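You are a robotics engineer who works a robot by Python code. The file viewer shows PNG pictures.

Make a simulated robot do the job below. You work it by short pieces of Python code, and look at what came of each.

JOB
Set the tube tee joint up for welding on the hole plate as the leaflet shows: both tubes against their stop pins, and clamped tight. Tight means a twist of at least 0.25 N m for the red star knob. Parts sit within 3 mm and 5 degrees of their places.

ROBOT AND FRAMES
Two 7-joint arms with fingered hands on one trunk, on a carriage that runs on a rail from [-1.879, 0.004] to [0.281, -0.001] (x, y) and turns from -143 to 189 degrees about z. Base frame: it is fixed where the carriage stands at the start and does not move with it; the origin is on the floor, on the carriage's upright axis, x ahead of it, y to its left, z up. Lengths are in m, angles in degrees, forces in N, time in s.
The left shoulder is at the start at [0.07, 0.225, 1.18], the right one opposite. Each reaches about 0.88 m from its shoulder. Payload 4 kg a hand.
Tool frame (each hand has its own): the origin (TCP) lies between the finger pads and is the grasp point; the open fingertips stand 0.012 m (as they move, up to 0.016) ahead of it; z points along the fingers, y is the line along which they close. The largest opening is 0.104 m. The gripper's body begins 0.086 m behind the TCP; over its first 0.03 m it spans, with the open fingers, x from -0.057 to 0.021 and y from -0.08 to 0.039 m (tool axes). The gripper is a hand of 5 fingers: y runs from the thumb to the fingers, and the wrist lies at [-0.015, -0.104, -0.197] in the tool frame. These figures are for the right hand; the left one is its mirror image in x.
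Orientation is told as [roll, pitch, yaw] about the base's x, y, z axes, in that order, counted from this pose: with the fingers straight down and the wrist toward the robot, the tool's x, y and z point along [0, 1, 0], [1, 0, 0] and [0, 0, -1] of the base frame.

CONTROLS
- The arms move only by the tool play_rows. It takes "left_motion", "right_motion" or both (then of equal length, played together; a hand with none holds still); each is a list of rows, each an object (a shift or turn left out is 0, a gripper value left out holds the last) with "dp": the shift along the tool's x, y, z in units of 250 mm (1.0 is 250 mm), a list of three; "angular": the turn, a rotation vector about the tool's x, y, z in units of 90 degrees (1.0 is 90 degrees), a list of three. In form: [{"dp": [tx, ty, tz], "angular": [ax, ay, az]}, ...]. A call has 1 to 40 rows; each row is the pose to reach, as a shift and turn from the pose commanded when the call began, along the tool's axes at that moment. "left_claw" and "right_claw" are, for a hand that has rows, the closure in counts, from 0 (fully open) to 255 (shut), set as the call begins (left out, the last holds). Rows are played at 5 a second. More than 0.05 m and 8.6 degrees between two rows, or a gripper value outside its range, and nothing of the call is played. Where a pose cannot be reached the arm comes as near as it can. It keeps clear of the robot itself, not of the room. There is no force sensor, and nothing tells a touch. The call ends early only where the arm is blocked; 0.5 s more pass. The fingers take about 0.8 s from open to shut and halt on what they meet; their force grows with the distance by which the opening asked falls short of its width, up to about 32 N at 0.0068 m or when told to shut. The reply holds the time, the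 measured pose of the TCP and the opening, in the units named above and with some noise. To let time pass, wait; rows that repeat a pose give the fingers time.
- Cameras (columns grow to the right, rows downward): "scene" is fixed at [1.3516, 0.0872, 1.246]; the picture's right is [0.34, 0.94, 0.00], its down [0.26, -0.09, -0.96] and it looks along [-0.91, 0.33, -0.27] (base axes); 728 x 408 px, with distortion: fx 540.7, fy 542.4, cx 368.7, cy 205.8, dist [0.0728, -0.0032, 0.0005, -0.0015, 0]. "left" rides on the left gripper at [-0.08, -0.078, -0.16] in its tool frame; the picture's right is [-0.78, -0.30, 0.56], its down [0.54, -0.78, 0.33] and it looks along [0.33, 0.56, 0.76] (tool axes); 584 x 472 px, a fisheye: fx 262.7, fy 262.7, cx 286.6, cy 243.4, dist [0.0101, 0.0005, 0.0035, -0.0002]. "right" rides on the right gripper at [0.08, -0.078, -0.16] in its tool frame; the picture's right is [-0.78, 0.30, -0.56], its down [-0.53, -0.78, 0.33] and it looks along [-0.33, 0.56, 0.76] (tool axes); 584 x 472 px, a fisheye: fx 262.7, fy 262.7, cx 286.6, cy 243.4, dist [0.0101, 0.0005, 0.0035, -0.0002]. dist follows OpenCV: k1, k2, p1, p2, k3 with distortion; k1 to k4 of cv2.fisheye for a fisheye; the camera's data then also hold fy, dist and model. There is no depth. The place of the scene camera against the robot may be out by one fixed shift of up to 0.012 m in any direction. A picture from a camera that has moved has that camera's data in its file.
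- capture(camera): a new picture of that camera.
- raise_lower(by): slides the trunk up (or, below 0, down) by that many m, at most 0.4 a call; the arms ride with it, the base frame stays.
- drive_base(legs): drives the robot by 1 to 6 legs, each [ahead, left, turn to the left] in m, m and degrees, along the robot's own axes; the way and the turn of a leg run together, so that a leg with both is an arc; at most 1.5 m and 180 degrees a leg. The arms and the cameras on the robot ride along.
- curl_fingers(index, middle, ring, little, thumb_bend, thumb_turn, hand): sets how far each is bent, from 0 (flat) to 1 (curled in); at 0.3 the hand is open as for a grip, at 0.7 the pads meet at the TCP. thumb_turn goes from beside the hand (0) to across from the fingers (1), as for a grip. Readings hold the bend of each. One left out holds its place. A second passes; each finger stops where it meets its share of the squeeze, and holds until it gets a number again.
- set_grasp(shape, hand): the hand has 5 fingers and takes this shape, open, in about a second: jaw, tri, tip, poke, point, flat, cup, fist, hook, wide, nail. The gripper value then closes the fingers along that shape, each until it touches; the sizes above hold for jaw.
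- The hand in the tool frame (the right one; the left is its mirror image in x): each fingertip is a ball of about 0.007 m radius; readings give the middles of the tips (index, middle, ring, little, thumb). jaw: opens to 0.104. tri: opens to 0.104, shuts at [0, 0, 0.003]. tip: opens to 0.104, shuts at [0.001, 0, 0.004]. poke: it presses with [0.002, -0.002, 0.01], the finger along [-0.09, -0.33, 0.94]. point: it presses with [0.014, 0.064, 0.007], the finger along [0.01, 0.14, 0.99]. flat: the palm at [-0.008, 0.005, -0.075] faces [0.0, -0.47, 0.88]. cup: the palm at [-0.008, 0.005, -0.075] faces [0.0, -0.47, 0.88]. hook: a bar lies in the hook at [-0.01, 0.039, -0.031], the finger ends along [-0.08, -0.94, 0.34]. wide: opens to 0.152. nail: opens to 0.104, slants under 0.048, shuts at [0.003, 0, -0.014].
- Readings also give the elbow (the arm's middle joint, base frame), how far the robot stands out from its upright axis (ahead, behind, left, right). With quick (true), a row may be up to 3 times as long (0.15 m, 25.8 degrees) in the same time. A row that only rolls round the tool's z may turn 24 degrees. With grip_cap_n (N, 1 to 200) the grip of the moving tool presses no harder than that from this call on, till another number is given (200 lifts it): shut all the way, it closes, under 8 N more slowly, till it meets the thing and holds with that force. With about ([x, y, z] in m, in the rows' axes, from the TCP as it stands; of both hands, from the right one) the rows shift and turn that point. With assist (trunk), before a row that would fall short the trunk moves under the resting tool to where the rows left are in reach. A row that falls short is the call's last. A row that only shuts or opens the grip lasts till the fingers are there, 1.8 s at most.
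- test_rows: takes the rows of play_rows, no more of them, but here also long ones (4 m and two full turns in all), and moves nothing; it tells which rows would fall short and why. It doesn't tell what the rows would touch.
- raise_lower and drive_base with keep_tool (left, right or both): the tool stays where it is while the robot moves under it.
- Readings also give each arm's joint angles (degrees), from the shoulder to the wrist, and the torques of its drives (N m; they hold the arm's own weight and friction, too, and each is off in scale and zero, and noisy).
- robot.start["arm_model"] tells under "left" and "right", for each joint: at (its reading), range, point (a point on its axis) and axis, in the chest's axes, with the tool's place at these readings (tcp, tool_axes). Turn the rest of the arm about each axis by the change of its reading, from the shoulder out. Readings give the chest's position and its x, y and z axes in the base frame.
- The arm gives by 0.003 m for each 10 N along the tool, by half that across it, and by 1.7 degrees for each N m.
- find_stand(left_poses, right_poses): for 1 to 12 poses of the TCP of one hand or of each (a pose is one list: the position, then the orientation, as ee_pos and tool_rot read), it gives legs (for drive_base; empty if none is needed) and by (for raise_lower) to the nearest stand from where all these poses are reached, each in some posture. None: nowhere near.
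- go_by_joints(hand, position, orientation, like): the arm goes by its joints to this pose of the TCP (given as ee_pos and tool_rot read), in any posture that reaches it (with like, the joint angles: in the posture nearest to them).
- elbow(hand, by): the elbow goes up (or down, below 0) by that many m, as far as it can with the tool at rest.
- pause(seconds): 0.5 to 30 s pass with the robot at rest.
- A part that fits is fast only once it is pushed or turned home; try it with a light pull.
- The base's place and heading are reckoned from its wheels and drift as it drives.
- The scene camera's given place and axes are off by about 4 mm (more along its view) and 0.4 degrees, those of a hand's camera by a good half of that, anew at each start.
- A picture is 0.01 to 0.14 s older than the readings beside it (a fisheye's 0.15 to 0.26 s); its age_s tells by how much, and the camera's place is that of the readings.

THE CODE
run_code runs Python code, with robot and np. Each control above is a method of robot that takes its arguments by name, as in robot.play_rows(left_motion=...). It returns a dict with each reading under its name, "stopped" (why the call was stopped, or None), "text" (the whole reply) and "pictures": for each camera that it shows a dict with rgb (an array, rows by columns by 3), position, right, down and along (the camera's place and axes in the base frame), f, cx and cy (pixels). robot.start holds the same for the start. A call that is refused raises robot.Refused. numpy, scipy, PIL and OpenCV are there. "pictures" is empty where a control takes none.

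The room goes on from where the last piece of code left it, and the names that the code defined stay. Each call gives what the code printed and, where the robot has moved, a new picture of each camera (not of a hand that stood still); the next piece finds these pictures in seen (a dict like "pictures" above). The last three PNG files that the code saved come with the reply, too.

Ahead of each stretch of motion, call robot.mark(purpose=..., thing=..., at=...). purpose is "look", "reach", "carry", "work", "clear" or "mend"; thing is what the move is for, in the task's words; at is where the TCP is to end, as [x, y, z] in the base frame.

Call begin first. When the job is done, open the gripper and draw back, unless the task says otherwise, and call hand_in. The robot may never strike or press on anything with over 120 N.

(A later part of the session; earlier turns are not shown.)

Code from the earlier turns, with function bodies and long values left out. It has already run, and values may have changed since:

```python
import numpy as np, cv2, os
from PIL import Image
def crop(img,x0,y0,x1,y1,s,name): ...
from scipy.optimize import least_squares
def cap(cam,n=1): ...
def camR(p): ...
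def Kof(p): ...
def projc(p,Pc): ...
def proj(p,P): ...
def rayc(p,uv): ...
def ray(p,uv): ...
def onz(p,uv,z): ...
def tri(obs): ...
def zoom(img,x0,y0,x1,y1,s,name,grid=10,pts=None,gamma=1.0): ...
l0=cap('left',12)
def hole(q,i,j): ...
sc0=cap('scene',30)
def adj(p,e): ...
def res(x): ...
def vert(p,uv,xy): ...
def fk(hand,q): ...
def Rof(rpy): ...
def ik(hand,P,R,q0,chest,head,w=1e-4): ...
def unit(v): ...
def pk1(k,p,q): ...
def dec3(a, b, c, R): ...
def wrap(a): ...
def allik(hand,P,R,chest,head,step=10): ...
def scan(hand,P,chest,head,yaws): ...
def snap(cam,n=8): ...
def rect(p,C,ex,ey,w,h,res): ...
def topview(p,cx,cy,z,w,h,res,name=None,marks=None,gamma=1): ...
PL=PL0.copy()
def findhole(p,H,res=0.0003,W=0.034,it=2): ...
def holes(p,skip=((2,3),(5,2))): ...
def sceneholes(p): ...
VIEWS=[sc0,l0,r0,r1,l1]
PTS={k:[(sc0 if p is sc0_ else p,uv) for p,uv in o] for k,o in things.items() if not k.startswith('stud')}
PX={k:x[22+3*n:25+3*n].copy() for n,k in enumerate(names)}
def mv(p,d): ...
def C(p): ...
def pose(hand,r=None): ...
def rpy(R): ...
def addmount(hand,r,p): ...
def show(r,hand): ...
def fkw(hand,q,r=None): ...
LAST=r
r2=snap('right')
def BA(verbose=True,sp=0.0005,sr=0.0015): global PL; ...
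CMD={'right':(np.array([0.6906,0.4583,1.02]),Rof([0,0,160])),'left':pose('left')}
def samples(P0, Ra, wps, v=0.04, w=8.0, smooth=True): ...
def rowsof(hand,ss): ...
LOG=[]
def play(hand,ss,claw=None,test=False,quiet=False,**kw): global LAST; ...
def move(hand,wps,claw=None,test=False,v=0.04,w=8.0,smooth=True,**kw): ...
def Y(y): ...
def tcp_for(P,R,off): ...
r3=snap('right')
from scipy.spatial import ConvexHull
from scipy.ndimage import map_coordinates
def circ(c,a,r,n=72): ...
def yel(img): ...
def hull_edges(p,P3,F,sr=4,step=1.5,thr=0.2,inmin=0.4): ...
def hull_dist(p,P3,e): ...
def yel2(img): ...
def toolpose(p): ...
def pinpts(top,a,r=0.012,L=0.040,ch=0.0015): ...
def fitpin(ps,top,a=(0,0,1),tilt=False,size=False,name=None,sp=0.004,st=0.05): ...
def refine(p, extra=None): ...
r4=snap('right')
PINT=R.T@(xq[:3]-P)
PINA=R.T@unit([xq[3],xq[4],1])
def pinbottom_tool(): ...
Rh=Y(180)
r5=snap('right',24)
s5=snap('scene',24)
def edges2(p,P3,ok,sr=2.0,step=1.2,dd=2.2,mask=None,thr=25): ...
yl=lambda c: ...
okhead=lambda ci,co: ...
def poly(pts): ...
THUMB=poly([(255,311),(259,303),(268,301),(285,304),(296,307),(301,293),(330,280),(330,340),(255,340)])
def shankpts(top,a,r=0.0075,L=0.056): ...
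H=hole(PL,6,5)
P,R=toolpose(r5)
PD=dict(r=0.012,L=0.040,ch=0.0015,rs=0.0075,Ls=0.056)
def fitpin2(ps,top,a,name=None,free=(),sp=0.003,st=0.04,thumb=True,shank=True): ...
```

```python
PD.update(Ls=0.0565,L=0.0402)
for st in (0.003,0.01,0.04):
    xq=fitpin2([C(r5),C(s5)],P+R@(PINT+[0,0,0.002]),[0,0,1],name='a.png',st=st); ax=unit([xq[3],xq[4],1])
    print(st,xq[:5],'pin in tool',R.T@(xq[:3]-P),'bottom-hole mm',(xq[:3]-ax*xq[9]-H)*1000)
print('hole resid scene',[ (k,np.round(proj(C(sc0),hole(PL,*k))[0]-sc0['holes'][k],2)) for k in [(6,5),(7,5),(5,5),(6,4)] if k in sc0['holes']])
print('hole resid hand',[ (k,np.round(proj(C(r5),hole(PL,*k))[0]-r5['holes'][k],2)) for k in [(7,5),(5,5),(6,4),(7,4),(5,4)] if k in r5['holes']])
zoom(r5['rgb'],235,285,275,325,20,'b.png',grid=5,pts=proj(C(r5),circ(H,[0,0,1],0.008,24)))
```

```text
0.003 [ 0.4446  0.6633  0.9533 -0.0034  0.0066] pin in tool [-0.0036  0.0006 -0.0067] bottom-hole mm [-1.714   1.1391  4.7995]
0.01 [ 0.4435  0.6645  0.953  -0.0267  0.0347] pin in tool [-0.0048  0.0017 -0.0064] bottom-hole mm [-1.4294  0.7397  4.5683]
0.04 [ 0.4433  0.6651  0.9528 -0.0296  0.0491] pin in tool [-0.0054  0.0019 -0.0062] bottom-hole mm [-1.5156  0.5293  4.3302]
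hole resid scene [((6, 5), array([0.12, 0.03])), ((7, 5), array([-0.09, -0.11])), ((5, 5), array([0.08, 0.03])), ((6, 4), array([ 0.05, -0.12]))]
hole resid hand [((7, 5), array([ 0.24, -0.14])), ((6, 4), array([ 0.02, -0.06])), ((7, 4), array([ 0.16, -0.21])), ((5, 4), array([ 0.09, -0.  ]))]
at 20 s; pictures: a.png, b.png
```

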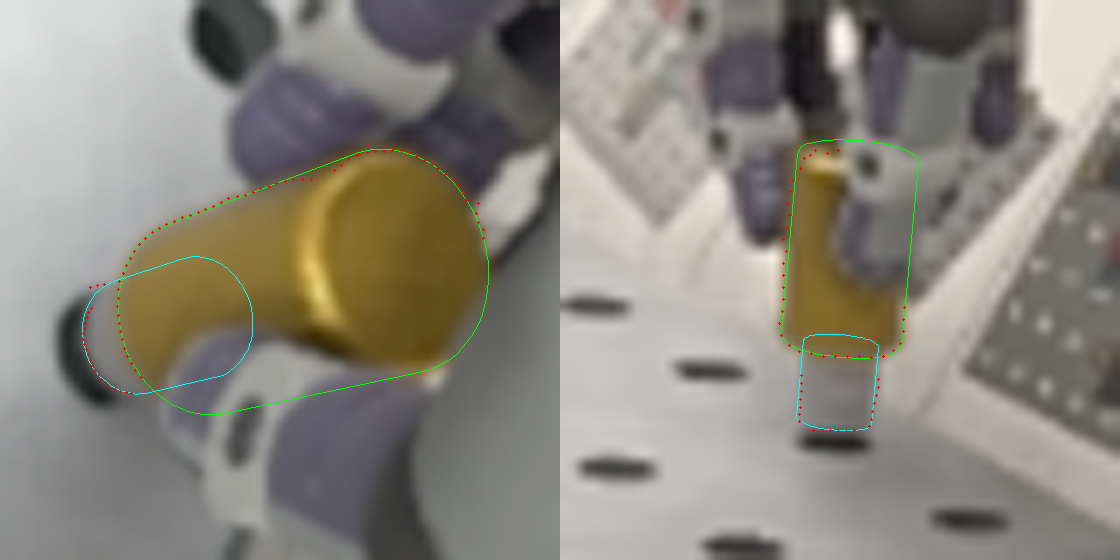

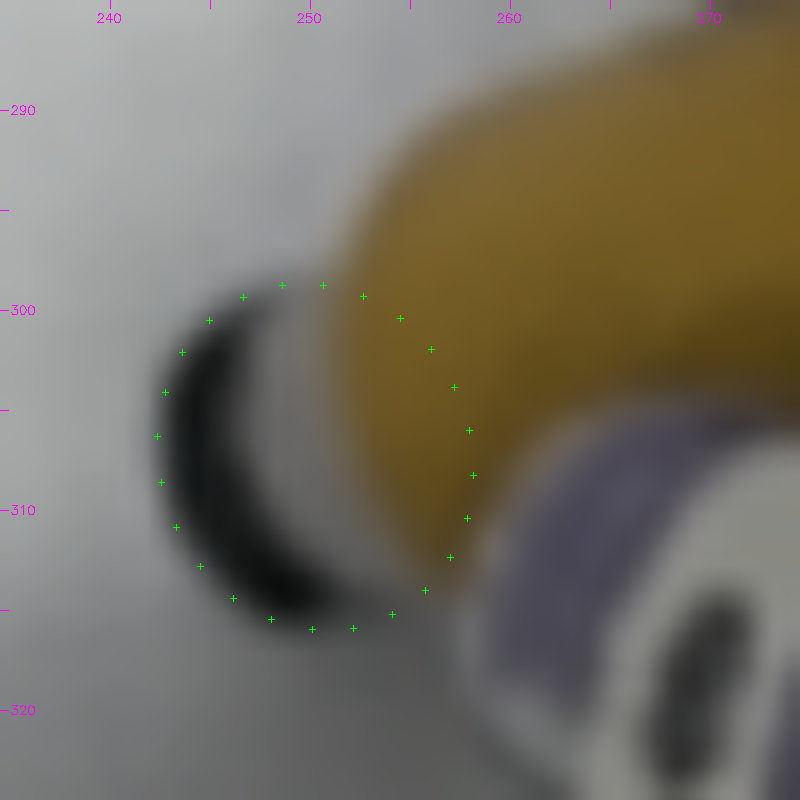

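```python
def pinview(H,n=12,name='a.png',st=0.012):
    global PINT,PINA
    rr=snap('right',n); addmount('right',LAST,rr); ss=snap('scene',n); a=holes(rr); b=refine(rr); P,R=toolpose(rr)
    xq=fitpin2([C(rr),C(ss)],P+R@PINT,R@PINA,name=name,st=st); ax=unit([xq[3],xq[4],1])
    PINT=R.T@(xq[:3]-P); d=xq[:3]-ax*xq[9]-H
    print(a,b,'tool',P,rpy(R).round(2),'\n pin',xq[:5],'in tool',PINT,'bottom-hole mm',(d*1000).round(2))
    return d,rr,ss
PINT=np.array([-0.0042,0.0012,-0.0065]); PINA=np.array([0,0,-1.])
T1=CMD['right'][0]+[0.0015,-0.0008,0]
r=play('right',[(T1,Rh),(T1-[0,0,0.001],Rh),(T1-[0,0,0.003],Rh),(T1-[0,0,0.0055],Rh),(T1-[0,0,0.008],Rh),(T1-[0,0,0.010],Rh)])
d,r6,s6=pinview(H)
```

```text
t 21.8 stop None pos [0.4467, 0.6581, 0.9338] rot [0.1, 0.0, 179.8] w 0.0126
  q [71.7, 19.4, -70.8, 31.4, 107.4, -79.8, -89.7] tau [28.13, 0.46, 4.76, 3.18, 1.11, 0.01, 0.19] elbow [0.5669, 0.3575, 1.1851] chest z 1.2802
  bend [0.65, 0.64, 0.7, 0.7, 0.62, 1.0] tips [[0.006, 0.012, 0.0048], [-0.0117, 0.0148, 0.003], [-0.0269, 0.0069, -0.0007], [-0.0432, 0.0095, -0.012], [-0.0011, -0.0174, 0.003]]
  err mm [-0.4 -0.4 -1. ] deg [-0.1  0.  -0.2] rows 6
(40, np.float64(7.92)) (array([ 0. , -1. , -0. , -1. , -1.7,  0.3]), np.float64(0.1)) tool [0.4468 0.6579 0.9349] [  0.13   0.11 179.87] 
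 pin [ 0.4459  0.663   0.9425 -0.0171  0.0332] in tool [-0.0051  0.0009 -0.0077] bottom-hole mm [ 0.38 -0.64 -5.94]
at 22 s; pictures: scene, right, a.png
```

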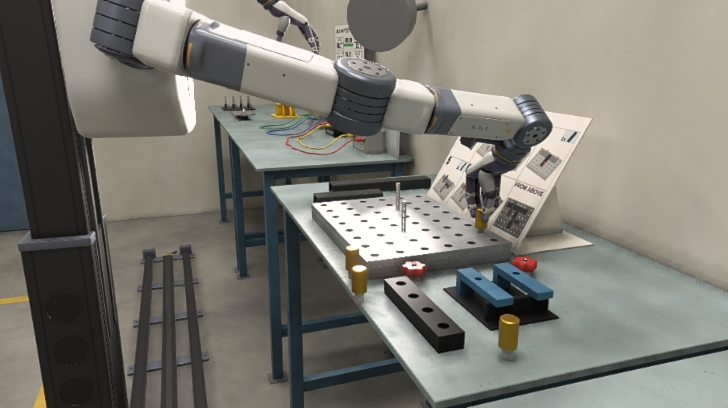

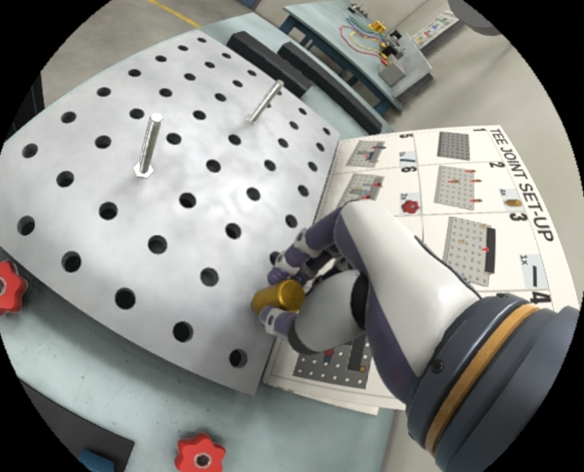

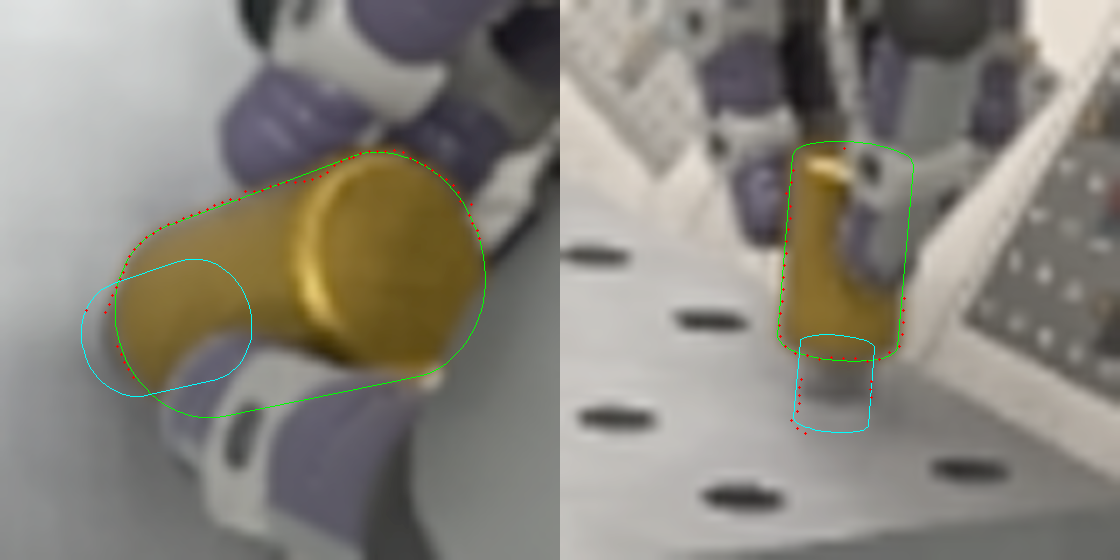

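```python
T2=CMD['right'][0]
r=play('right',[(T2-[0,0,z],Rh) for z in (0.003,0.0065,0.0095,0.0115,0.013)])
d,r7,s7=pinview(H)
```

```text
t 23.0 stop None pos [0.4467, 0.6585, 0.9236] rot [0.0, 0.0, 179.9] w 0.0129
  q [71.0, 18.1, -70.4, 28.7, 107.1, -79.5, -91.7] tau [25.78, 0.82, 3.84, 2.22, 0.52, 0.34, 0.13] elbow [0.5586, 0.3578, 1.1836] chest z 1.2807
  bend [0.65, 0.64, 0.7, 0.7, 0.62, 1.0] tips [[0.006, 0.012, 0.0048], [-0.0108, 0.0147, 0.0036], [-0.0269, 0.0069, -0.0007], [-0.0432, 0.0095, -0.012], [-0.0007, -0.018, 0.0021]]
  err mm [-0.4  0.   1.8] deg [ 0.   0.  -0.1] rows 5
(39, np.float64(7.97)) (array([ 0.6, -0.2, -1.8, -0.8, -0.1,  0.4]), np.float64(0.12)) tool [0.447  0.6586 0.9228] [  0.08   0.11 179.91] 
 pin [ 0.4466  0.6636  0.9317 -0.0073  0.0382] in tool [-0.005   0.0004 -0.0089] bottom-hole mm [  0.51  -0.35 -16.81]
at 23 s; pictures: scene, right, a.png
```

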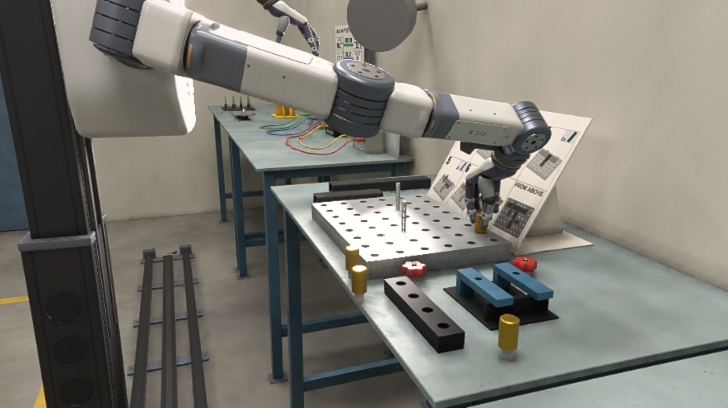

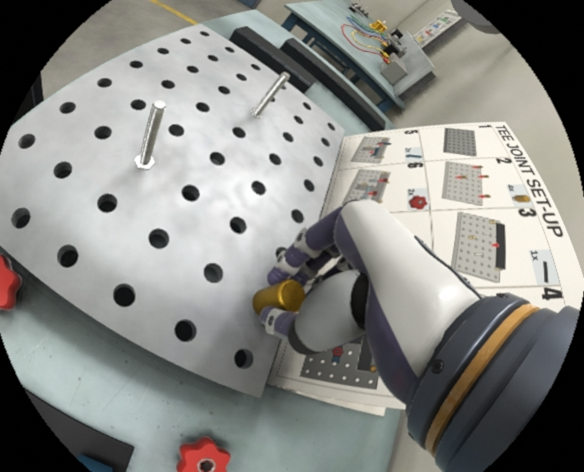

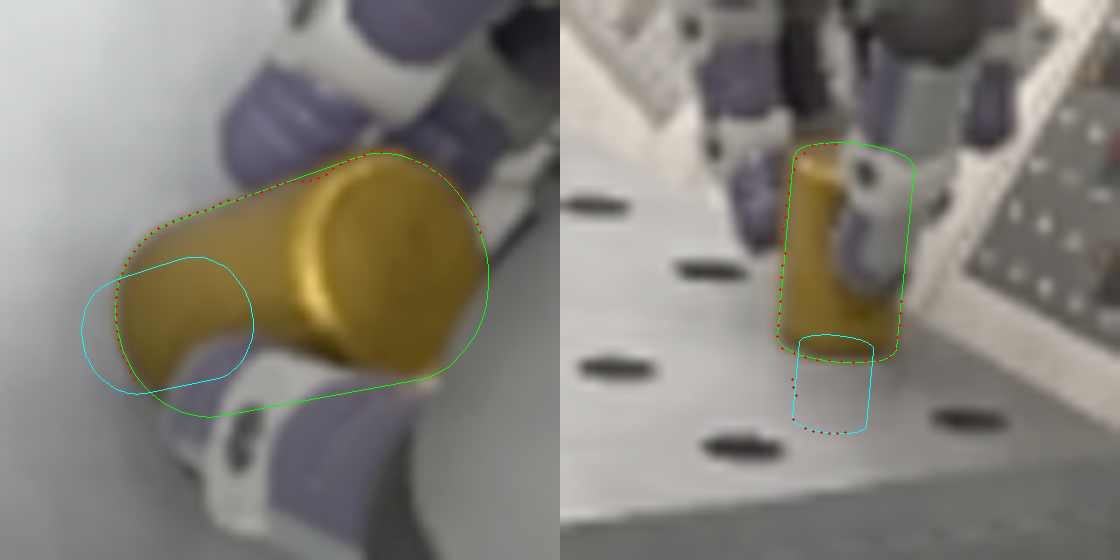

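```python
VIEWS.append(r7)
T3=CMD['right'][0]
robot.mark(purpose='clear',thing='stop pin',at=(T3+[0,0,0.05]).tolist())
r=play('right',[(T3+[0,0,0.001],Rh)],claw=110)
Rg=Y(145); G=tcp_for([0.8192,0.4772,0.9065],Rg,[-0.002,-0.001,0])
robot.mark(purpose='reach',thing='stop pin',at=G.tolist())
wp=[(T3+[0,0,0.04],Rh,0.025),(T3+[0.04,-0.03,0.065],Y(177)),(G+[-0.025,0.01,0.075],Y(148)),(G+[0,0,0.04],Rg,0.025),(G,Rg,0.015)]
t=move('right',wp,test=True)
if 'every row' in t['text']:
    r=move('right',wp)
    r8=snap('right'); addmount('right',r,r8); s8=snap('scene'); print(holes(r8),refine(r8))
    P,R=toolpose(r8); xq=fitpin2([C(r8),C(sc0)],[0.8192,0.4772,0.9137],[0,0,1],name='a.png',st=1e-4,thumb=False); print(xq[:3],'tool',P,rpy(R),'pin in tool',R.T@(xq[:3]-P))
```

```text
t 23.6 stop None pos [0.4476, 0.6584, 0.9236] rot [0.0, 0.1, 179.8] w 0.0175
  q [71.0, 18.3, -70.4, 29.1, 107.0, -79.4, -91.4] tau [25.49, -0.03, 4.01, 2.66, 0.83, 0.18, 0.16] elbow [0.5593, 0.3553, 1.1814] chest z 1.2807
  bend [0.63, 0.62, 0.68, 0.68, 0.62, 1.0] tips [[0.0055, 0.0152, 0.0056], [-0.0108, 0.0162, 0.0033], [-0.0271, 0.0105, -0.0001], [-0.0427, 0.012, -0.0127], [-0.0014, -0.0204, 0.0024]]
  err mm [ 0.5 -0.1  0.8] deg [-0.  -0.1 -0.2] rows 1
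18 rows: every row is in reach
right fingertips at the last pose, as now bent (base frame): [[0.801, 0.48, 0.902], [0.809, 0.495, 0.903], [0.824, 0.505, 0.907], [0.831, 0.519, 0.919], [0.835, 0.465, 0.904]]
t 27.8 stop None pos [0.8171, 0.478, 0.9061] rot [-0.1, -0.2, 145.0] w 0.0582
  q [55.0, 65.8, -67.8, 46.5, 126.2, -71.1, -93.3] tau [16.06, 10.47, 6.77, 0.36, 0.89, 0.0, 0.18] elbow [0.7608, 0.162, 1.1981] chest z 1.2817
  bend [0.47, 0.47, 0.47, 0.47, 0.48, 1.0] tips [[0.0062, 0.0372, 0.0034], [-0.0114, 0.0368, 0.0041], [-0.0271, 0.0368, 0.0006], [-0.0431, 0.0389, -0.0126], [-0.0003, -0.038, 0.0025]]
  err mm [-0.1  1.9 -0.4] deg [ 0.2   0.11 -0.  ] rows 18
(21, np.float64(7.9)) (array([-0.2, -0.2, -0.4, -0.3, -0.4,  1.1]), np.float64(0.06))
[0.8201 0.4768 0.9156] tool [0.8176 0.4774 0.9053] [ -0.0305  -0.2723 145.0304] pin in tool [-0.001  -0.0024 -0.0103]
at 28 s; pictures: scene, right, a.png
```

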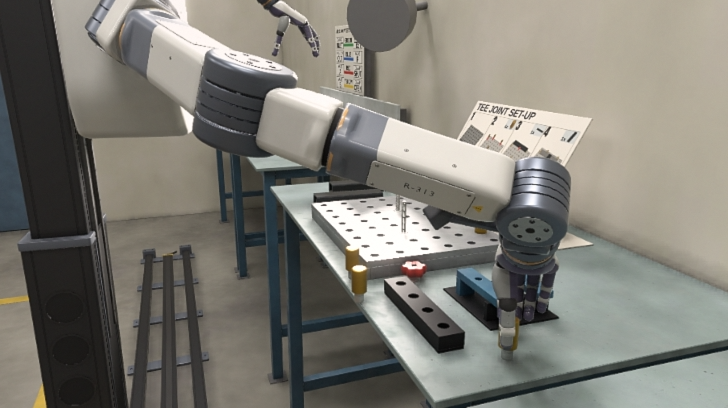

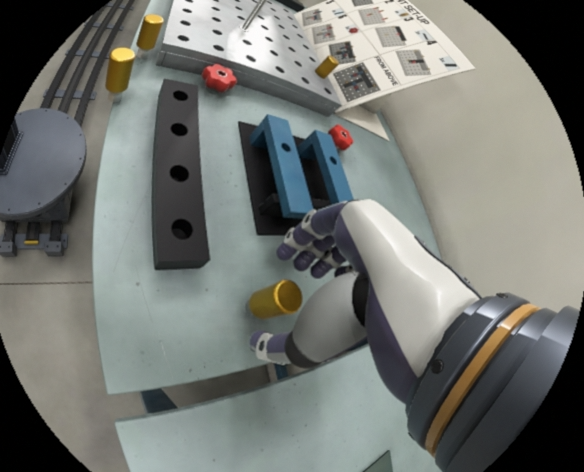

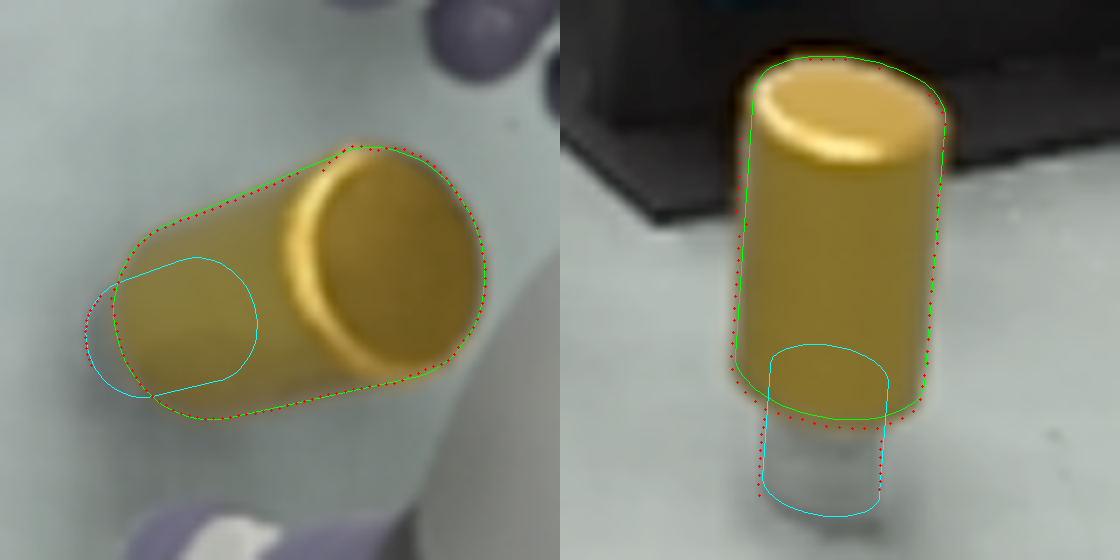

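```python
VIEWS.append(r8)
robot.mark(purpose='reach',thing='stop pin',at=G.tolist())
r=play('right',[(G,Rg)],claw=255,grip_cap_n=24)
r9=snap('right'); addmount('right',r,r9); s9=snap('scene'); print(holes(r9),refine(r9))
P,R=toolpose(r9); xq=fitpin2([C(r9),C(s9)],[0.8192,0.4772,0.9137],[0,0,1],name='a.png',st=0.012); print(xq[:5],'tool',P,rpy(R),'pin in tool',R.T@(xq[:3]-P))
```

```text
t 29.9 stop None pos [0.8172, 0.478, 0.9063] rot [-0.1, -0.2, 145.0] w 0.0148
  q [55.0, 65.8, -67.8, 46.5, 126.2, -71.1, -93.3] tau [15.36, 10.94, 6.46, 0.41, 1.02, 0.15, 0.17] elbow [0.7608, 0.162, 1.1981] chest z 1.2817
  bend [0.65, 0.65, 0.7, 0.69, 0.62, 1.0] tips [[0.0066, 0.0129, 0.0059], [-0.0109, 0.0141, 0.0034], [-0.0273, 0.0058, 0.0008], [-0.0425, 0.0098, -0.0126], [0.0002, -0.0188, 0.0029]]
  err mm [-0.   1.9 -0.2] deg [ 0.2   0.11 -0.  ] rows 1
(21, np.float64(7.95)) (array([-0.1, -0.2, -0.4,  0.2, -0.7,  1.1]), np.float64(0.07))
[0.8207 0.4772 0.9151 0.0067 0.0074] tool [0.8177 0.4775 0.9057] [ -0.0779  -0.2641 145.039 ] pin in tool [-0.0015 -0.0025 -0.0095]
at 30 s; pictures: scene, right, a.png
```

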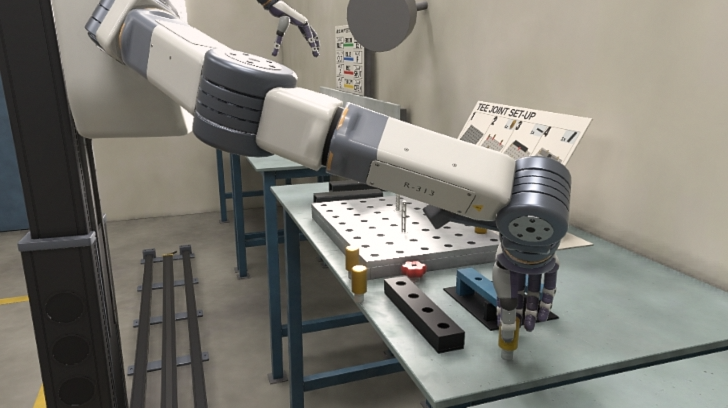

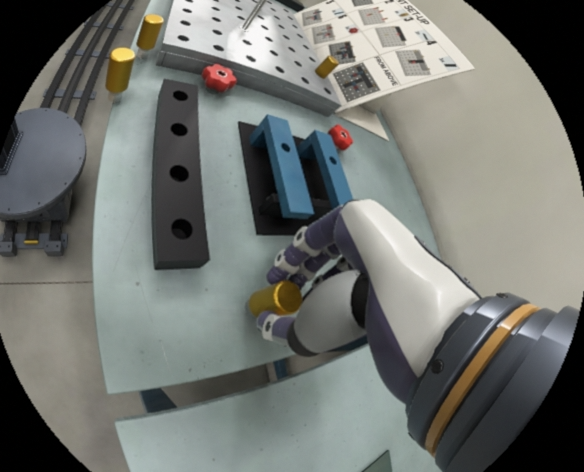

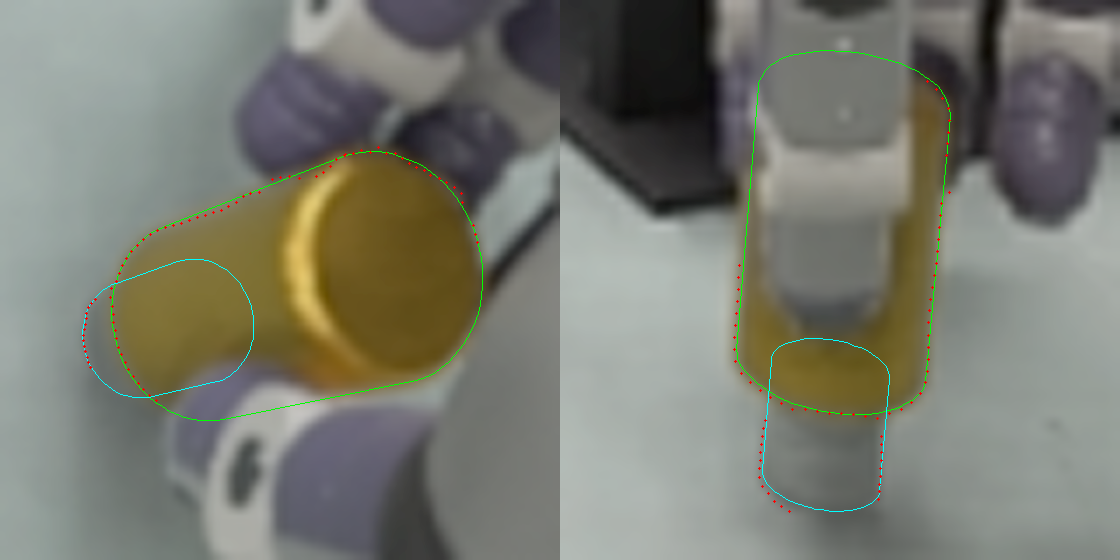

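```python
PINT=np.array([-0.002,-0.0015,-0.0085]); PINA=np.array([0,0,-1.])
def pinbottom_tool(): return PINT-PINA*0.0565
H=hole(PL,2,5); Rh=Y(140); T=tcp_for(H+[0,0,0.005],Rh,pinbottom_tool()); print(T)
robot.mark(purpose='carry',thing='stop pin',at=(T-[0,0,0.022]).tolist())
wp=[(G+[0,0,0.04],Rg,0.02),(G+[-0.05,0.02,0.10],Rg),(np.array([0.45,0.60,1.02]),Y(142),0.045),(T+[0.035,-0.008,0.06],Rh),(T+[0,0,0.02],Rh,0.025),(T,Rh,0.012)]
t=move('right',wp,test=True)
if 'every row' in t['text']:
    r=move('right',wp)
    d,ra,sa=pinview(H,16)
    zoom(ra['rgb'],225,275,285,335,16,'b.png',grid=5,pts=proj(C(ra),circ(H,[0,0,1],0.008,24)))
```

```text
[0.2441 0.6619 0.945 ]
22 rows: every row is in reach
right fingertips at the last pose, as now bent (base frame): [[0.23, 0.665, 0.94], [0.24, 0.679, 0.941], [0.257, 0.686, 0.945], [0.264, 0.701, 0.957], [0.259, 0.65, 0.942]]
t 34.8 stop None pos [0.2454, 0.6625, 0.9455] rot [-0.1, 0.2, 140.0] w 0.0001
  q [71.5, 14.9, -81.9, 63.5, 77.4, -48.2, -8.2] tau [24.98, -1.37, 7.78, 3.81, 0.2, 0.72, 0.3] elbow [0.5397, 0.3646, 1.1766] chest z 1.2801
  bend [0.72, 0.71, 0.72, 0.71, 0.7, 1.0] tips [[0.005, 0.0003, 0.0031], [-0.0108, 0.0052, 0.0028], [-0.0267, 0.0, -0.0012], [-0.0428, 0.0057, -0.0116], [-0.0027, -0.0015, -0.0007]]
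  err mm [1.3 0.6 0.5] deg [-0.05 -0.22  0.  ] rows 22
(17, np.float64(8.02)) (array([ 1.1, -0.8, -1.7, -2. , -1.2, -0.6]), np.float64(0.11)) tool [0.2444 0.6627 0.9429] [ -0.04   0.14 139.99] 
 pin [ 0.2462  0.6602  0.953  -0.0027  0.0048] in tool [ 0.0007 -0.0031 -0.01  ] bottom-hole mm [-0.1  -2.56  4.43]
at 35 s; pictures: scene, right, a.png, b.png
```

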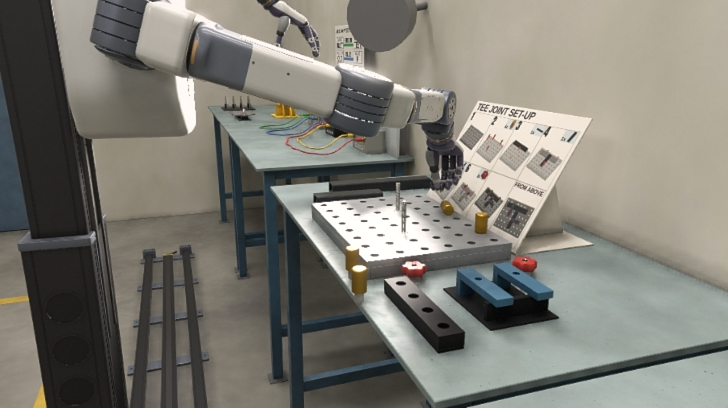

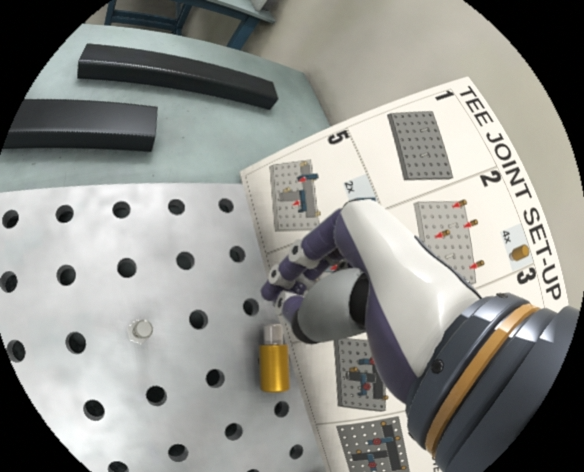

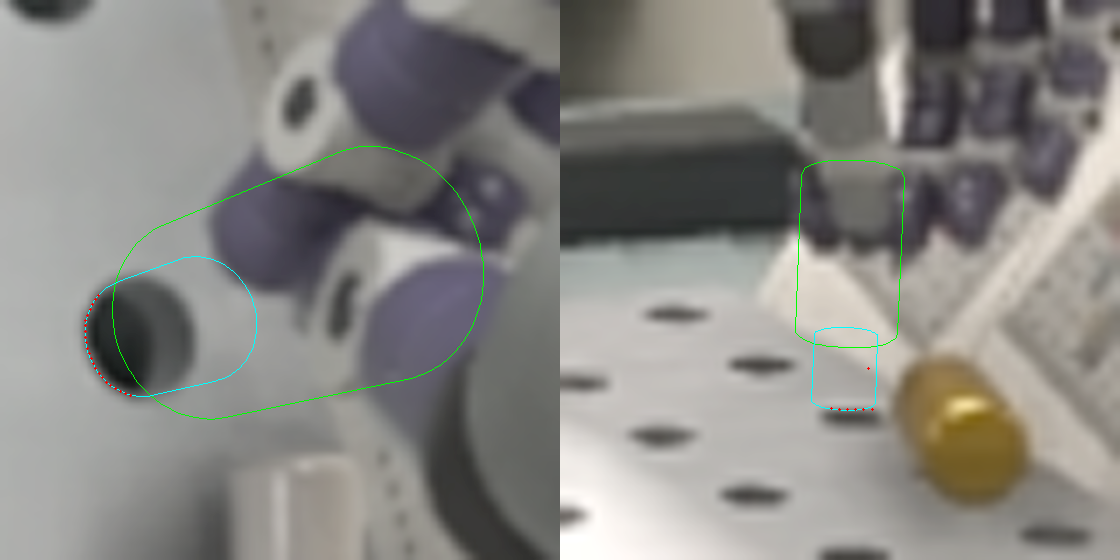

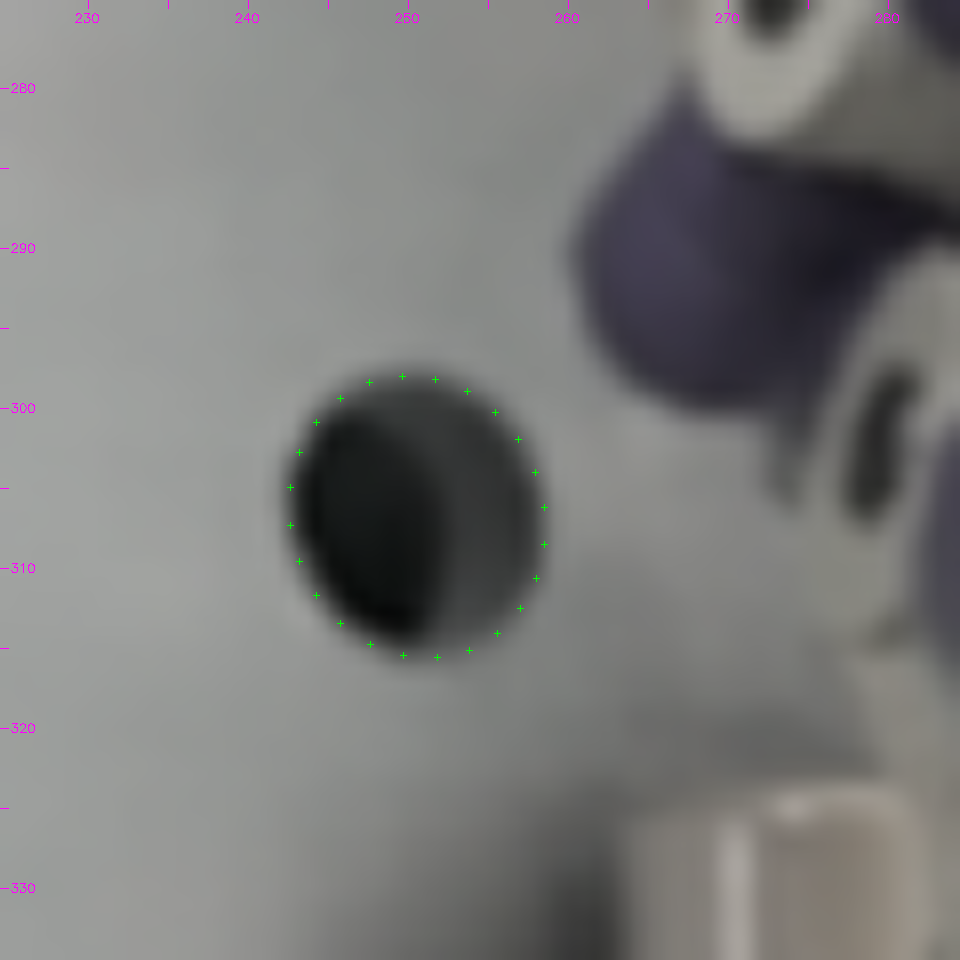

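```python
rb=snap('right',12); sb=snap('scene',12); print(holes(rb),refine(rb))
print('diff',np.abs(rb['rgb'].astype(int)-ra['rgb'])[320:400,255:295].mean())
topview(C(rb),0.30,0.66,0.904,0.2,0.12,0.0002,'a.png')
zoom(sb['rgb'],425,185,500,240,14,'b.png',grid=5)
zoom(rb['rgb'],230,290,420,472,6,'c.png',grid=10)
for h,c,rr in LOG[-1:]: print(rr['text'])
```

```text
(17, np.float64(8.03)) (array([ 1.1, -0.8, -1.7, -2.1, -1.2, -0.6]), np.float64(0.11))
diff 1.4504166666666667
t: 34.8
left_ee_pos: [-0.2315, 0.4411, 1.2441]
left_tool_rot: [0.1, 0.0, 86.0]
left_width: 0.1037
left_shape: jaw
left_bend: [0.3, 0.3, 0.3, 0.3, 0.3, 0.97]
left_fingertips: [[-0.0062, 0.0574, 0.0023], [0.0104, 0.0592, 0.0047], [0.0279, 0.0605, -0.0001], [0.042, 0.0565, -0.0184], [-0.0004, -0.0592, 0.0023]]
left_joint angles: [43.9, 115.0, -29.2, 114.4, 106.0, -61.5, 12.3]
left_joint torques: [3.51, 9.79, 8.43, -2.27, -0.35, 0.79, -0.22]
left_elbow: [-0.317, 0.0289, 1.3877]
right_ee_pos: [0.2454, 0.6625, 0.9455]
right_tool_rot: [-0.1, 0.2, 140.0]
right_width: 0.0001
right_shape: jaw
right_bend: [0.72, 0.71, 0.72, 0.71, 0.7, 1.0]
right_fingertips: [[0.005, 0.0003, 0.0031], [-0.0108, 0.0052, 0.0028], [-0.0267, 0.0, -0.0012], [-0.0428, 0.0057, -0.0116], [-0.0027, -0.0015, -0.0007]]
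right_joint angles: [71.5, 14.9, -81.9, 63.5, 77.4, -48.2, -8.2]
right_joint torques: [24.98, -1.37, 7.78, 3.81, 0.2, 0.72, 0.3]
right_elbow: [0.5397, 0.3646, 1.1766]
right joints allow a turn about the tool's z of: [120.0, -40.0]
trunk travel left (down, up): [-0.776, 0.164]
robot x, y, heading: [0.2205, 0.0022, 85.9]
stands out: [0.727, 0.29, 2.322, 0.367]
chest position: [0.2188, 0.0004, 1.2801]
chest axes: [[0.0731, 0.9973, -0.0001], [-0.9973, 0.0731, 0.0], [0.0, 0.0001, 1.0]]
at 35 s; pictures: a.png, b.png, c.png
```

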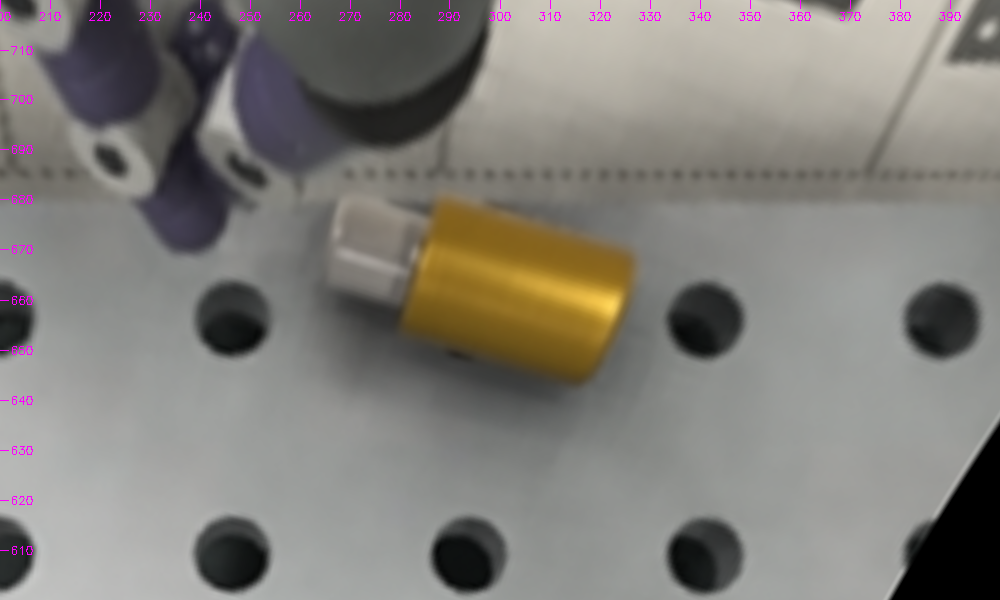

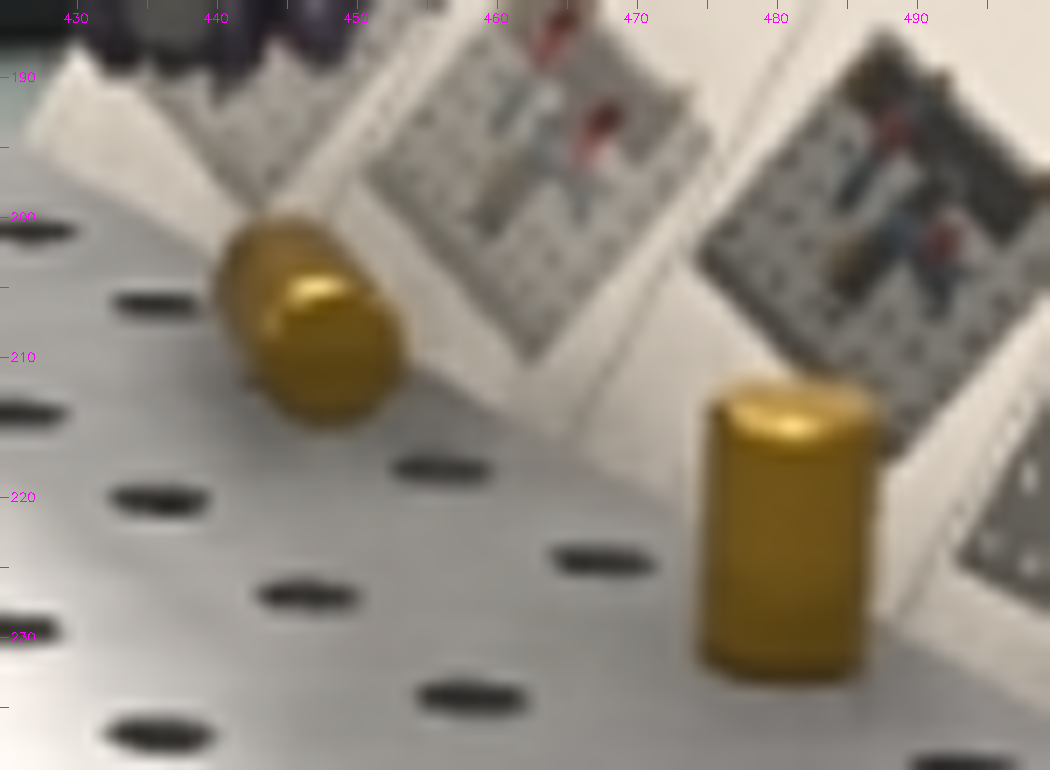

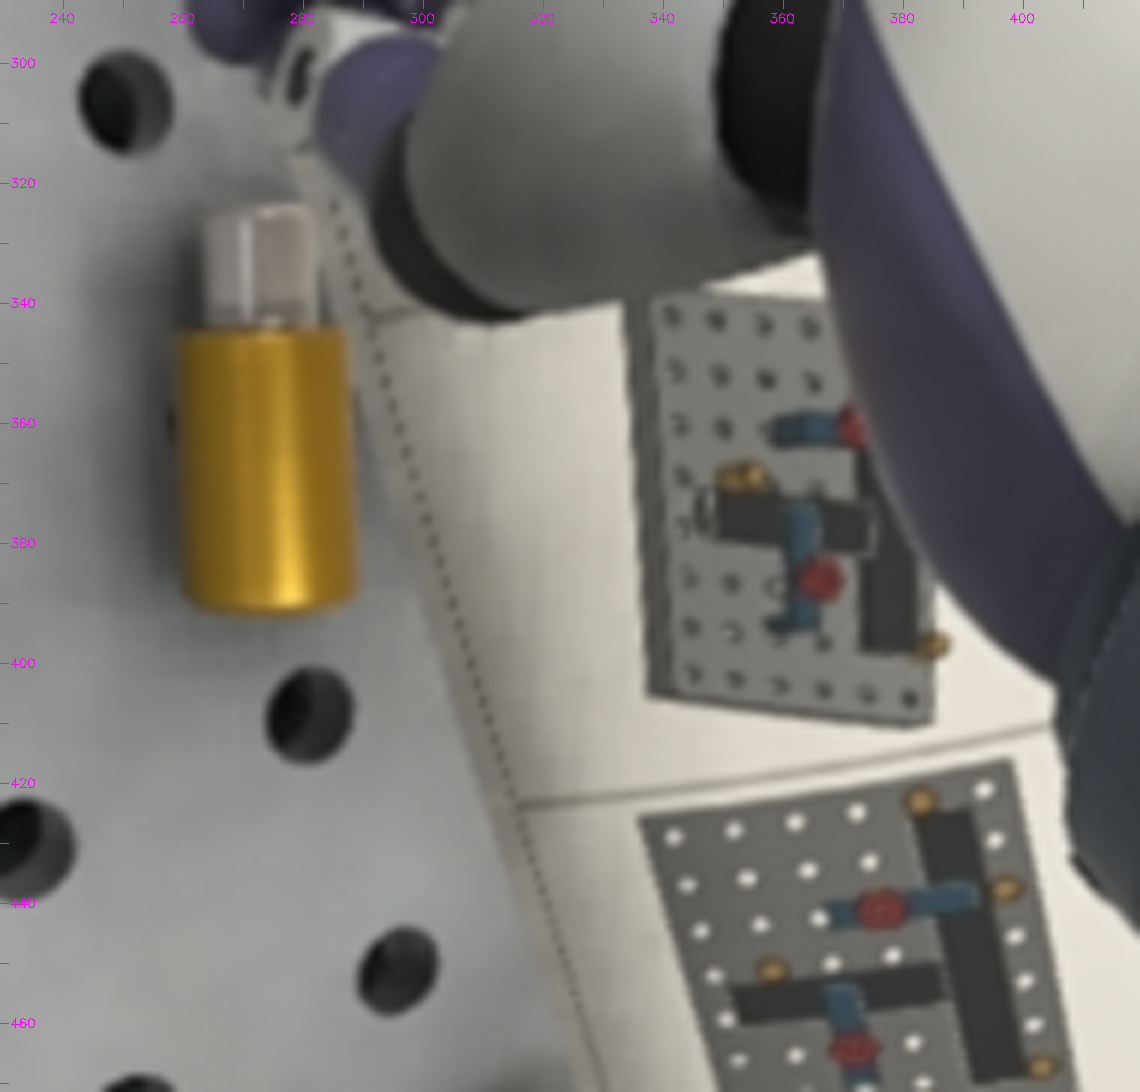

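```python
VIEWS.append(rb); rb['holes'].pop((3,5),None)
T3=CMD['right'][0]
Rg=Y(188); G=tcp_for([0.502,0.3665,0.903],Rg,[-0.0025,-0.001,0]); print(G)
robot.mark(purpose='reach',thing='stop pin',at=G.tolist())
wp=[(T3+[0.005,-0.005,0.04],Rh,0.025),(np.array([0.33,0.58,1.015]),Y(152)),(np.array([0.46,0.40,1.0]),Y(182)),(G+[0,0,0.045],Rg,0.025),(G,Rg,0.015)]
t=move('right',wp,test=True)
if 'every row' in t['text']:
    r=move('right',wp,claw=135)
    rc=snap('right'); addmount('right',r,rc); sc_=snap('scene'); print(holes(rc),refine(rc))
    P,R=toolpose(rc); xq=fitpin2([C(rc),C(r2),C(r3)],[0.502,0.3665,0.9137],[0,0,1],name='a.png',st=1e-4,thumb=False); print(xq[:3],'tool',P,rpy(R),'pin in tool',R.T@(xq[:3]-P))
```

```text
[0.5014 0.3639 0.903 ]
18 rows: every row is in reach
right fingertips at the last pose, as now bent (base frame): [[0.502, 0.359, 0.9], [0.495, 0.374, 0.9], [0.498, 0.391, 0.905], [0.489, 0.406, 0.915], [0.502, 0.367, 0.904]]
t 38.9 stop None pos [0.5018, 0.3646, 0.9035] rot [-0.2, -0.1, -172.1] w 0.0484
  q [52.4, 70.1, -77.9, 109.0, 108.3, -58.6, -78.0] tau [11.78, 7.39, 6.91, 2.44, 0.75, 0.2, 0.17] elbow [0.768, 0.1394, 1.2036] chest z 1.2829
  bend [0.51, 0.51, 0.51, 0.51, 0.51, 1.0] tips [[0.0064, 0.0311, 0.0035], [-0.0106, 0.0315, 0.004], [-0.0267, 0.0317, 0.0002], [-0.0418, 0.0336, -0.0118], [0.0002, -0.0328, 0.003]]
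  err mm [0.4 0.7 0.5] deg [ 0.18  0.13 -0.1 ] rows 18
(14, np.float64(7.79)) (array([ 0.2,  0.4, -0.6, -0.6, -2.2, -0. ]), np.float64(0.15))
[0.5023 0.3665 0.9136] tool [0.5015 0.364  0.9026] [  -0.1702   -0.1064 -172.2009] pin in tool [-0.0024 -0.0011 -0.0109]
at 39 s; pictures: scene, right, a.png
```

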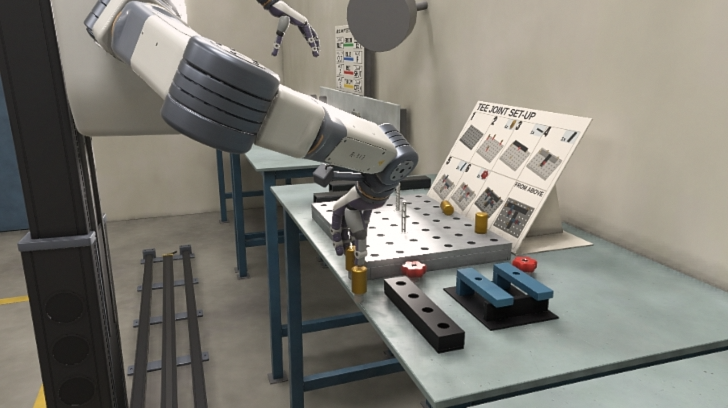

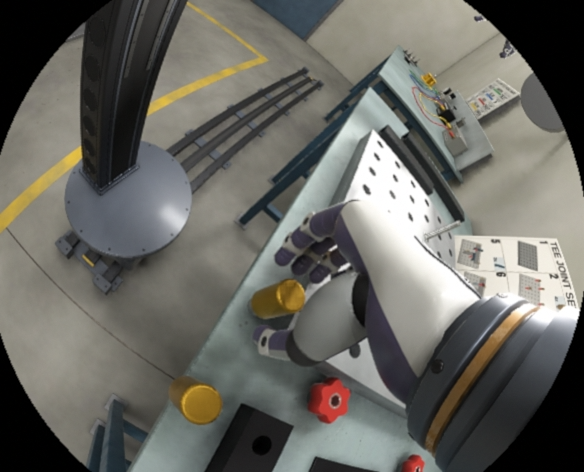

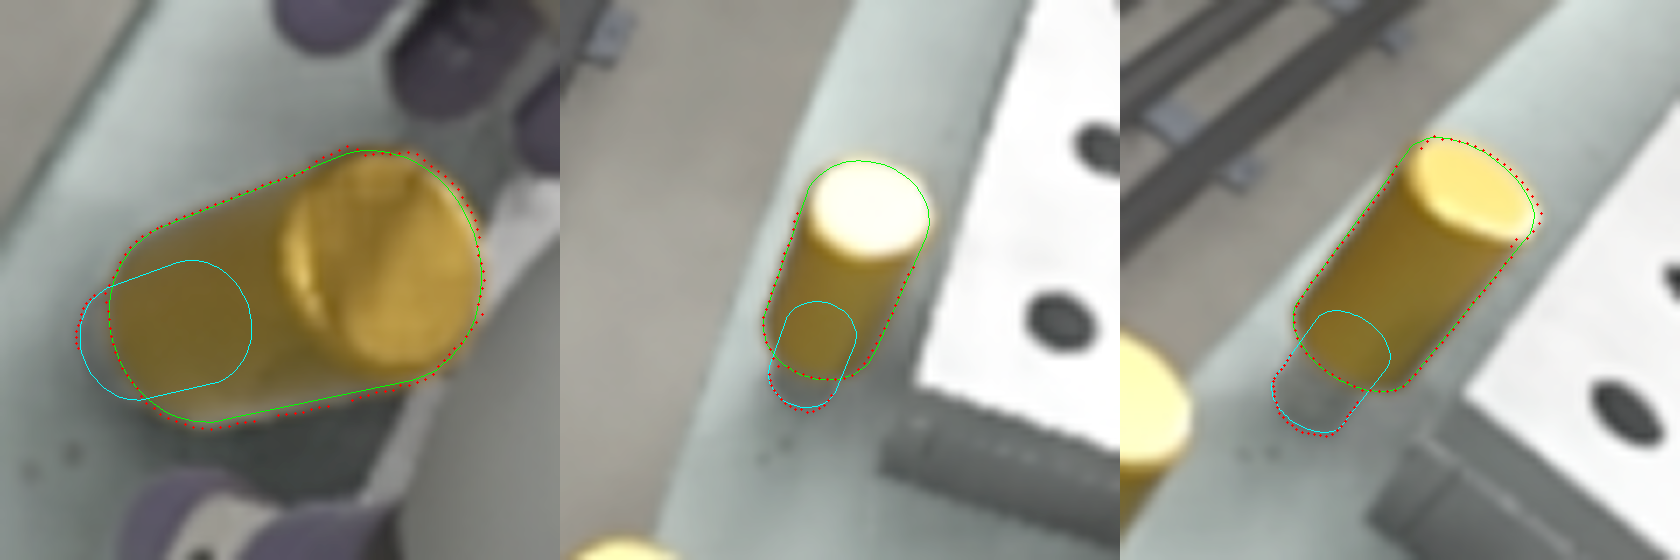

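```python
VIEWS.append(rc)
r=play('right',[(G,Rg)]*5,claw=213,grip_cap_n=16)
rd=snap('right'); addmount('right',r,rd); sd_=snap('scene'); print(holes(rd),refine(rd))
def side(ps,box,s,name,gamma=0.8):
    x0,y0,x1,y1=box
    ims=[(255*(cv2.resize(p['rgb'][y0:y1,x0:x1],None,fx=s,fy=s,interpolation=cv2.INTER_CUBIC)/255.)**gamma).astype(np.uint8) for p in ps]
    for im in ims:
        for x in range(x0,x1,10): im[::6,int((x-x0+.5)*s)]=(0,255,0)
        for y in range(y0,y1,10): im[int((y-y0+.5)*s),::6]=(0,255,0)
    Image.fromarray(np.hstack(ims)).save(name)
side([rd,r4,r5,r9],(240,250,320,340),5,'a.png')
```

```text
t 40.8 stop None pos [0.5019, 0.3646, 0.9031] rot [-0.2, -0.1, -172.1] w 0.0178
  q [52.3, 70.0, -77.9, 109.0, 108.3, -58.6, -78.0] tau [12.91, 7.37, 7.11, 2.2, 0.68, 0.18, 0.27] elbow [0.7695, 0.139, 1.2046] chest z 1.2829
  bend [0.65, 0.64, 0.68, 0.69, 0.61, 1.0] tips [[0.006, 0.0143, 0.0039], [-0.0101, 0.0149, 0.004], [-0.0272, 0.0114, -0.0002], [-0.0431, 0.0099, -0.0118], [0.0003, -0.0189, 0.003]]
  err mm [0.5 0.7 0.1] deg [ 0.18  0.13 -0.1 ] rows 5
(14, np.float64(7.99)) (array([ 0. ,  0.4, -0.6, -0.1, -1.7,  0.5]), np.float64(0.11))
at 41 s; pictures: scene, right, a.png
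```

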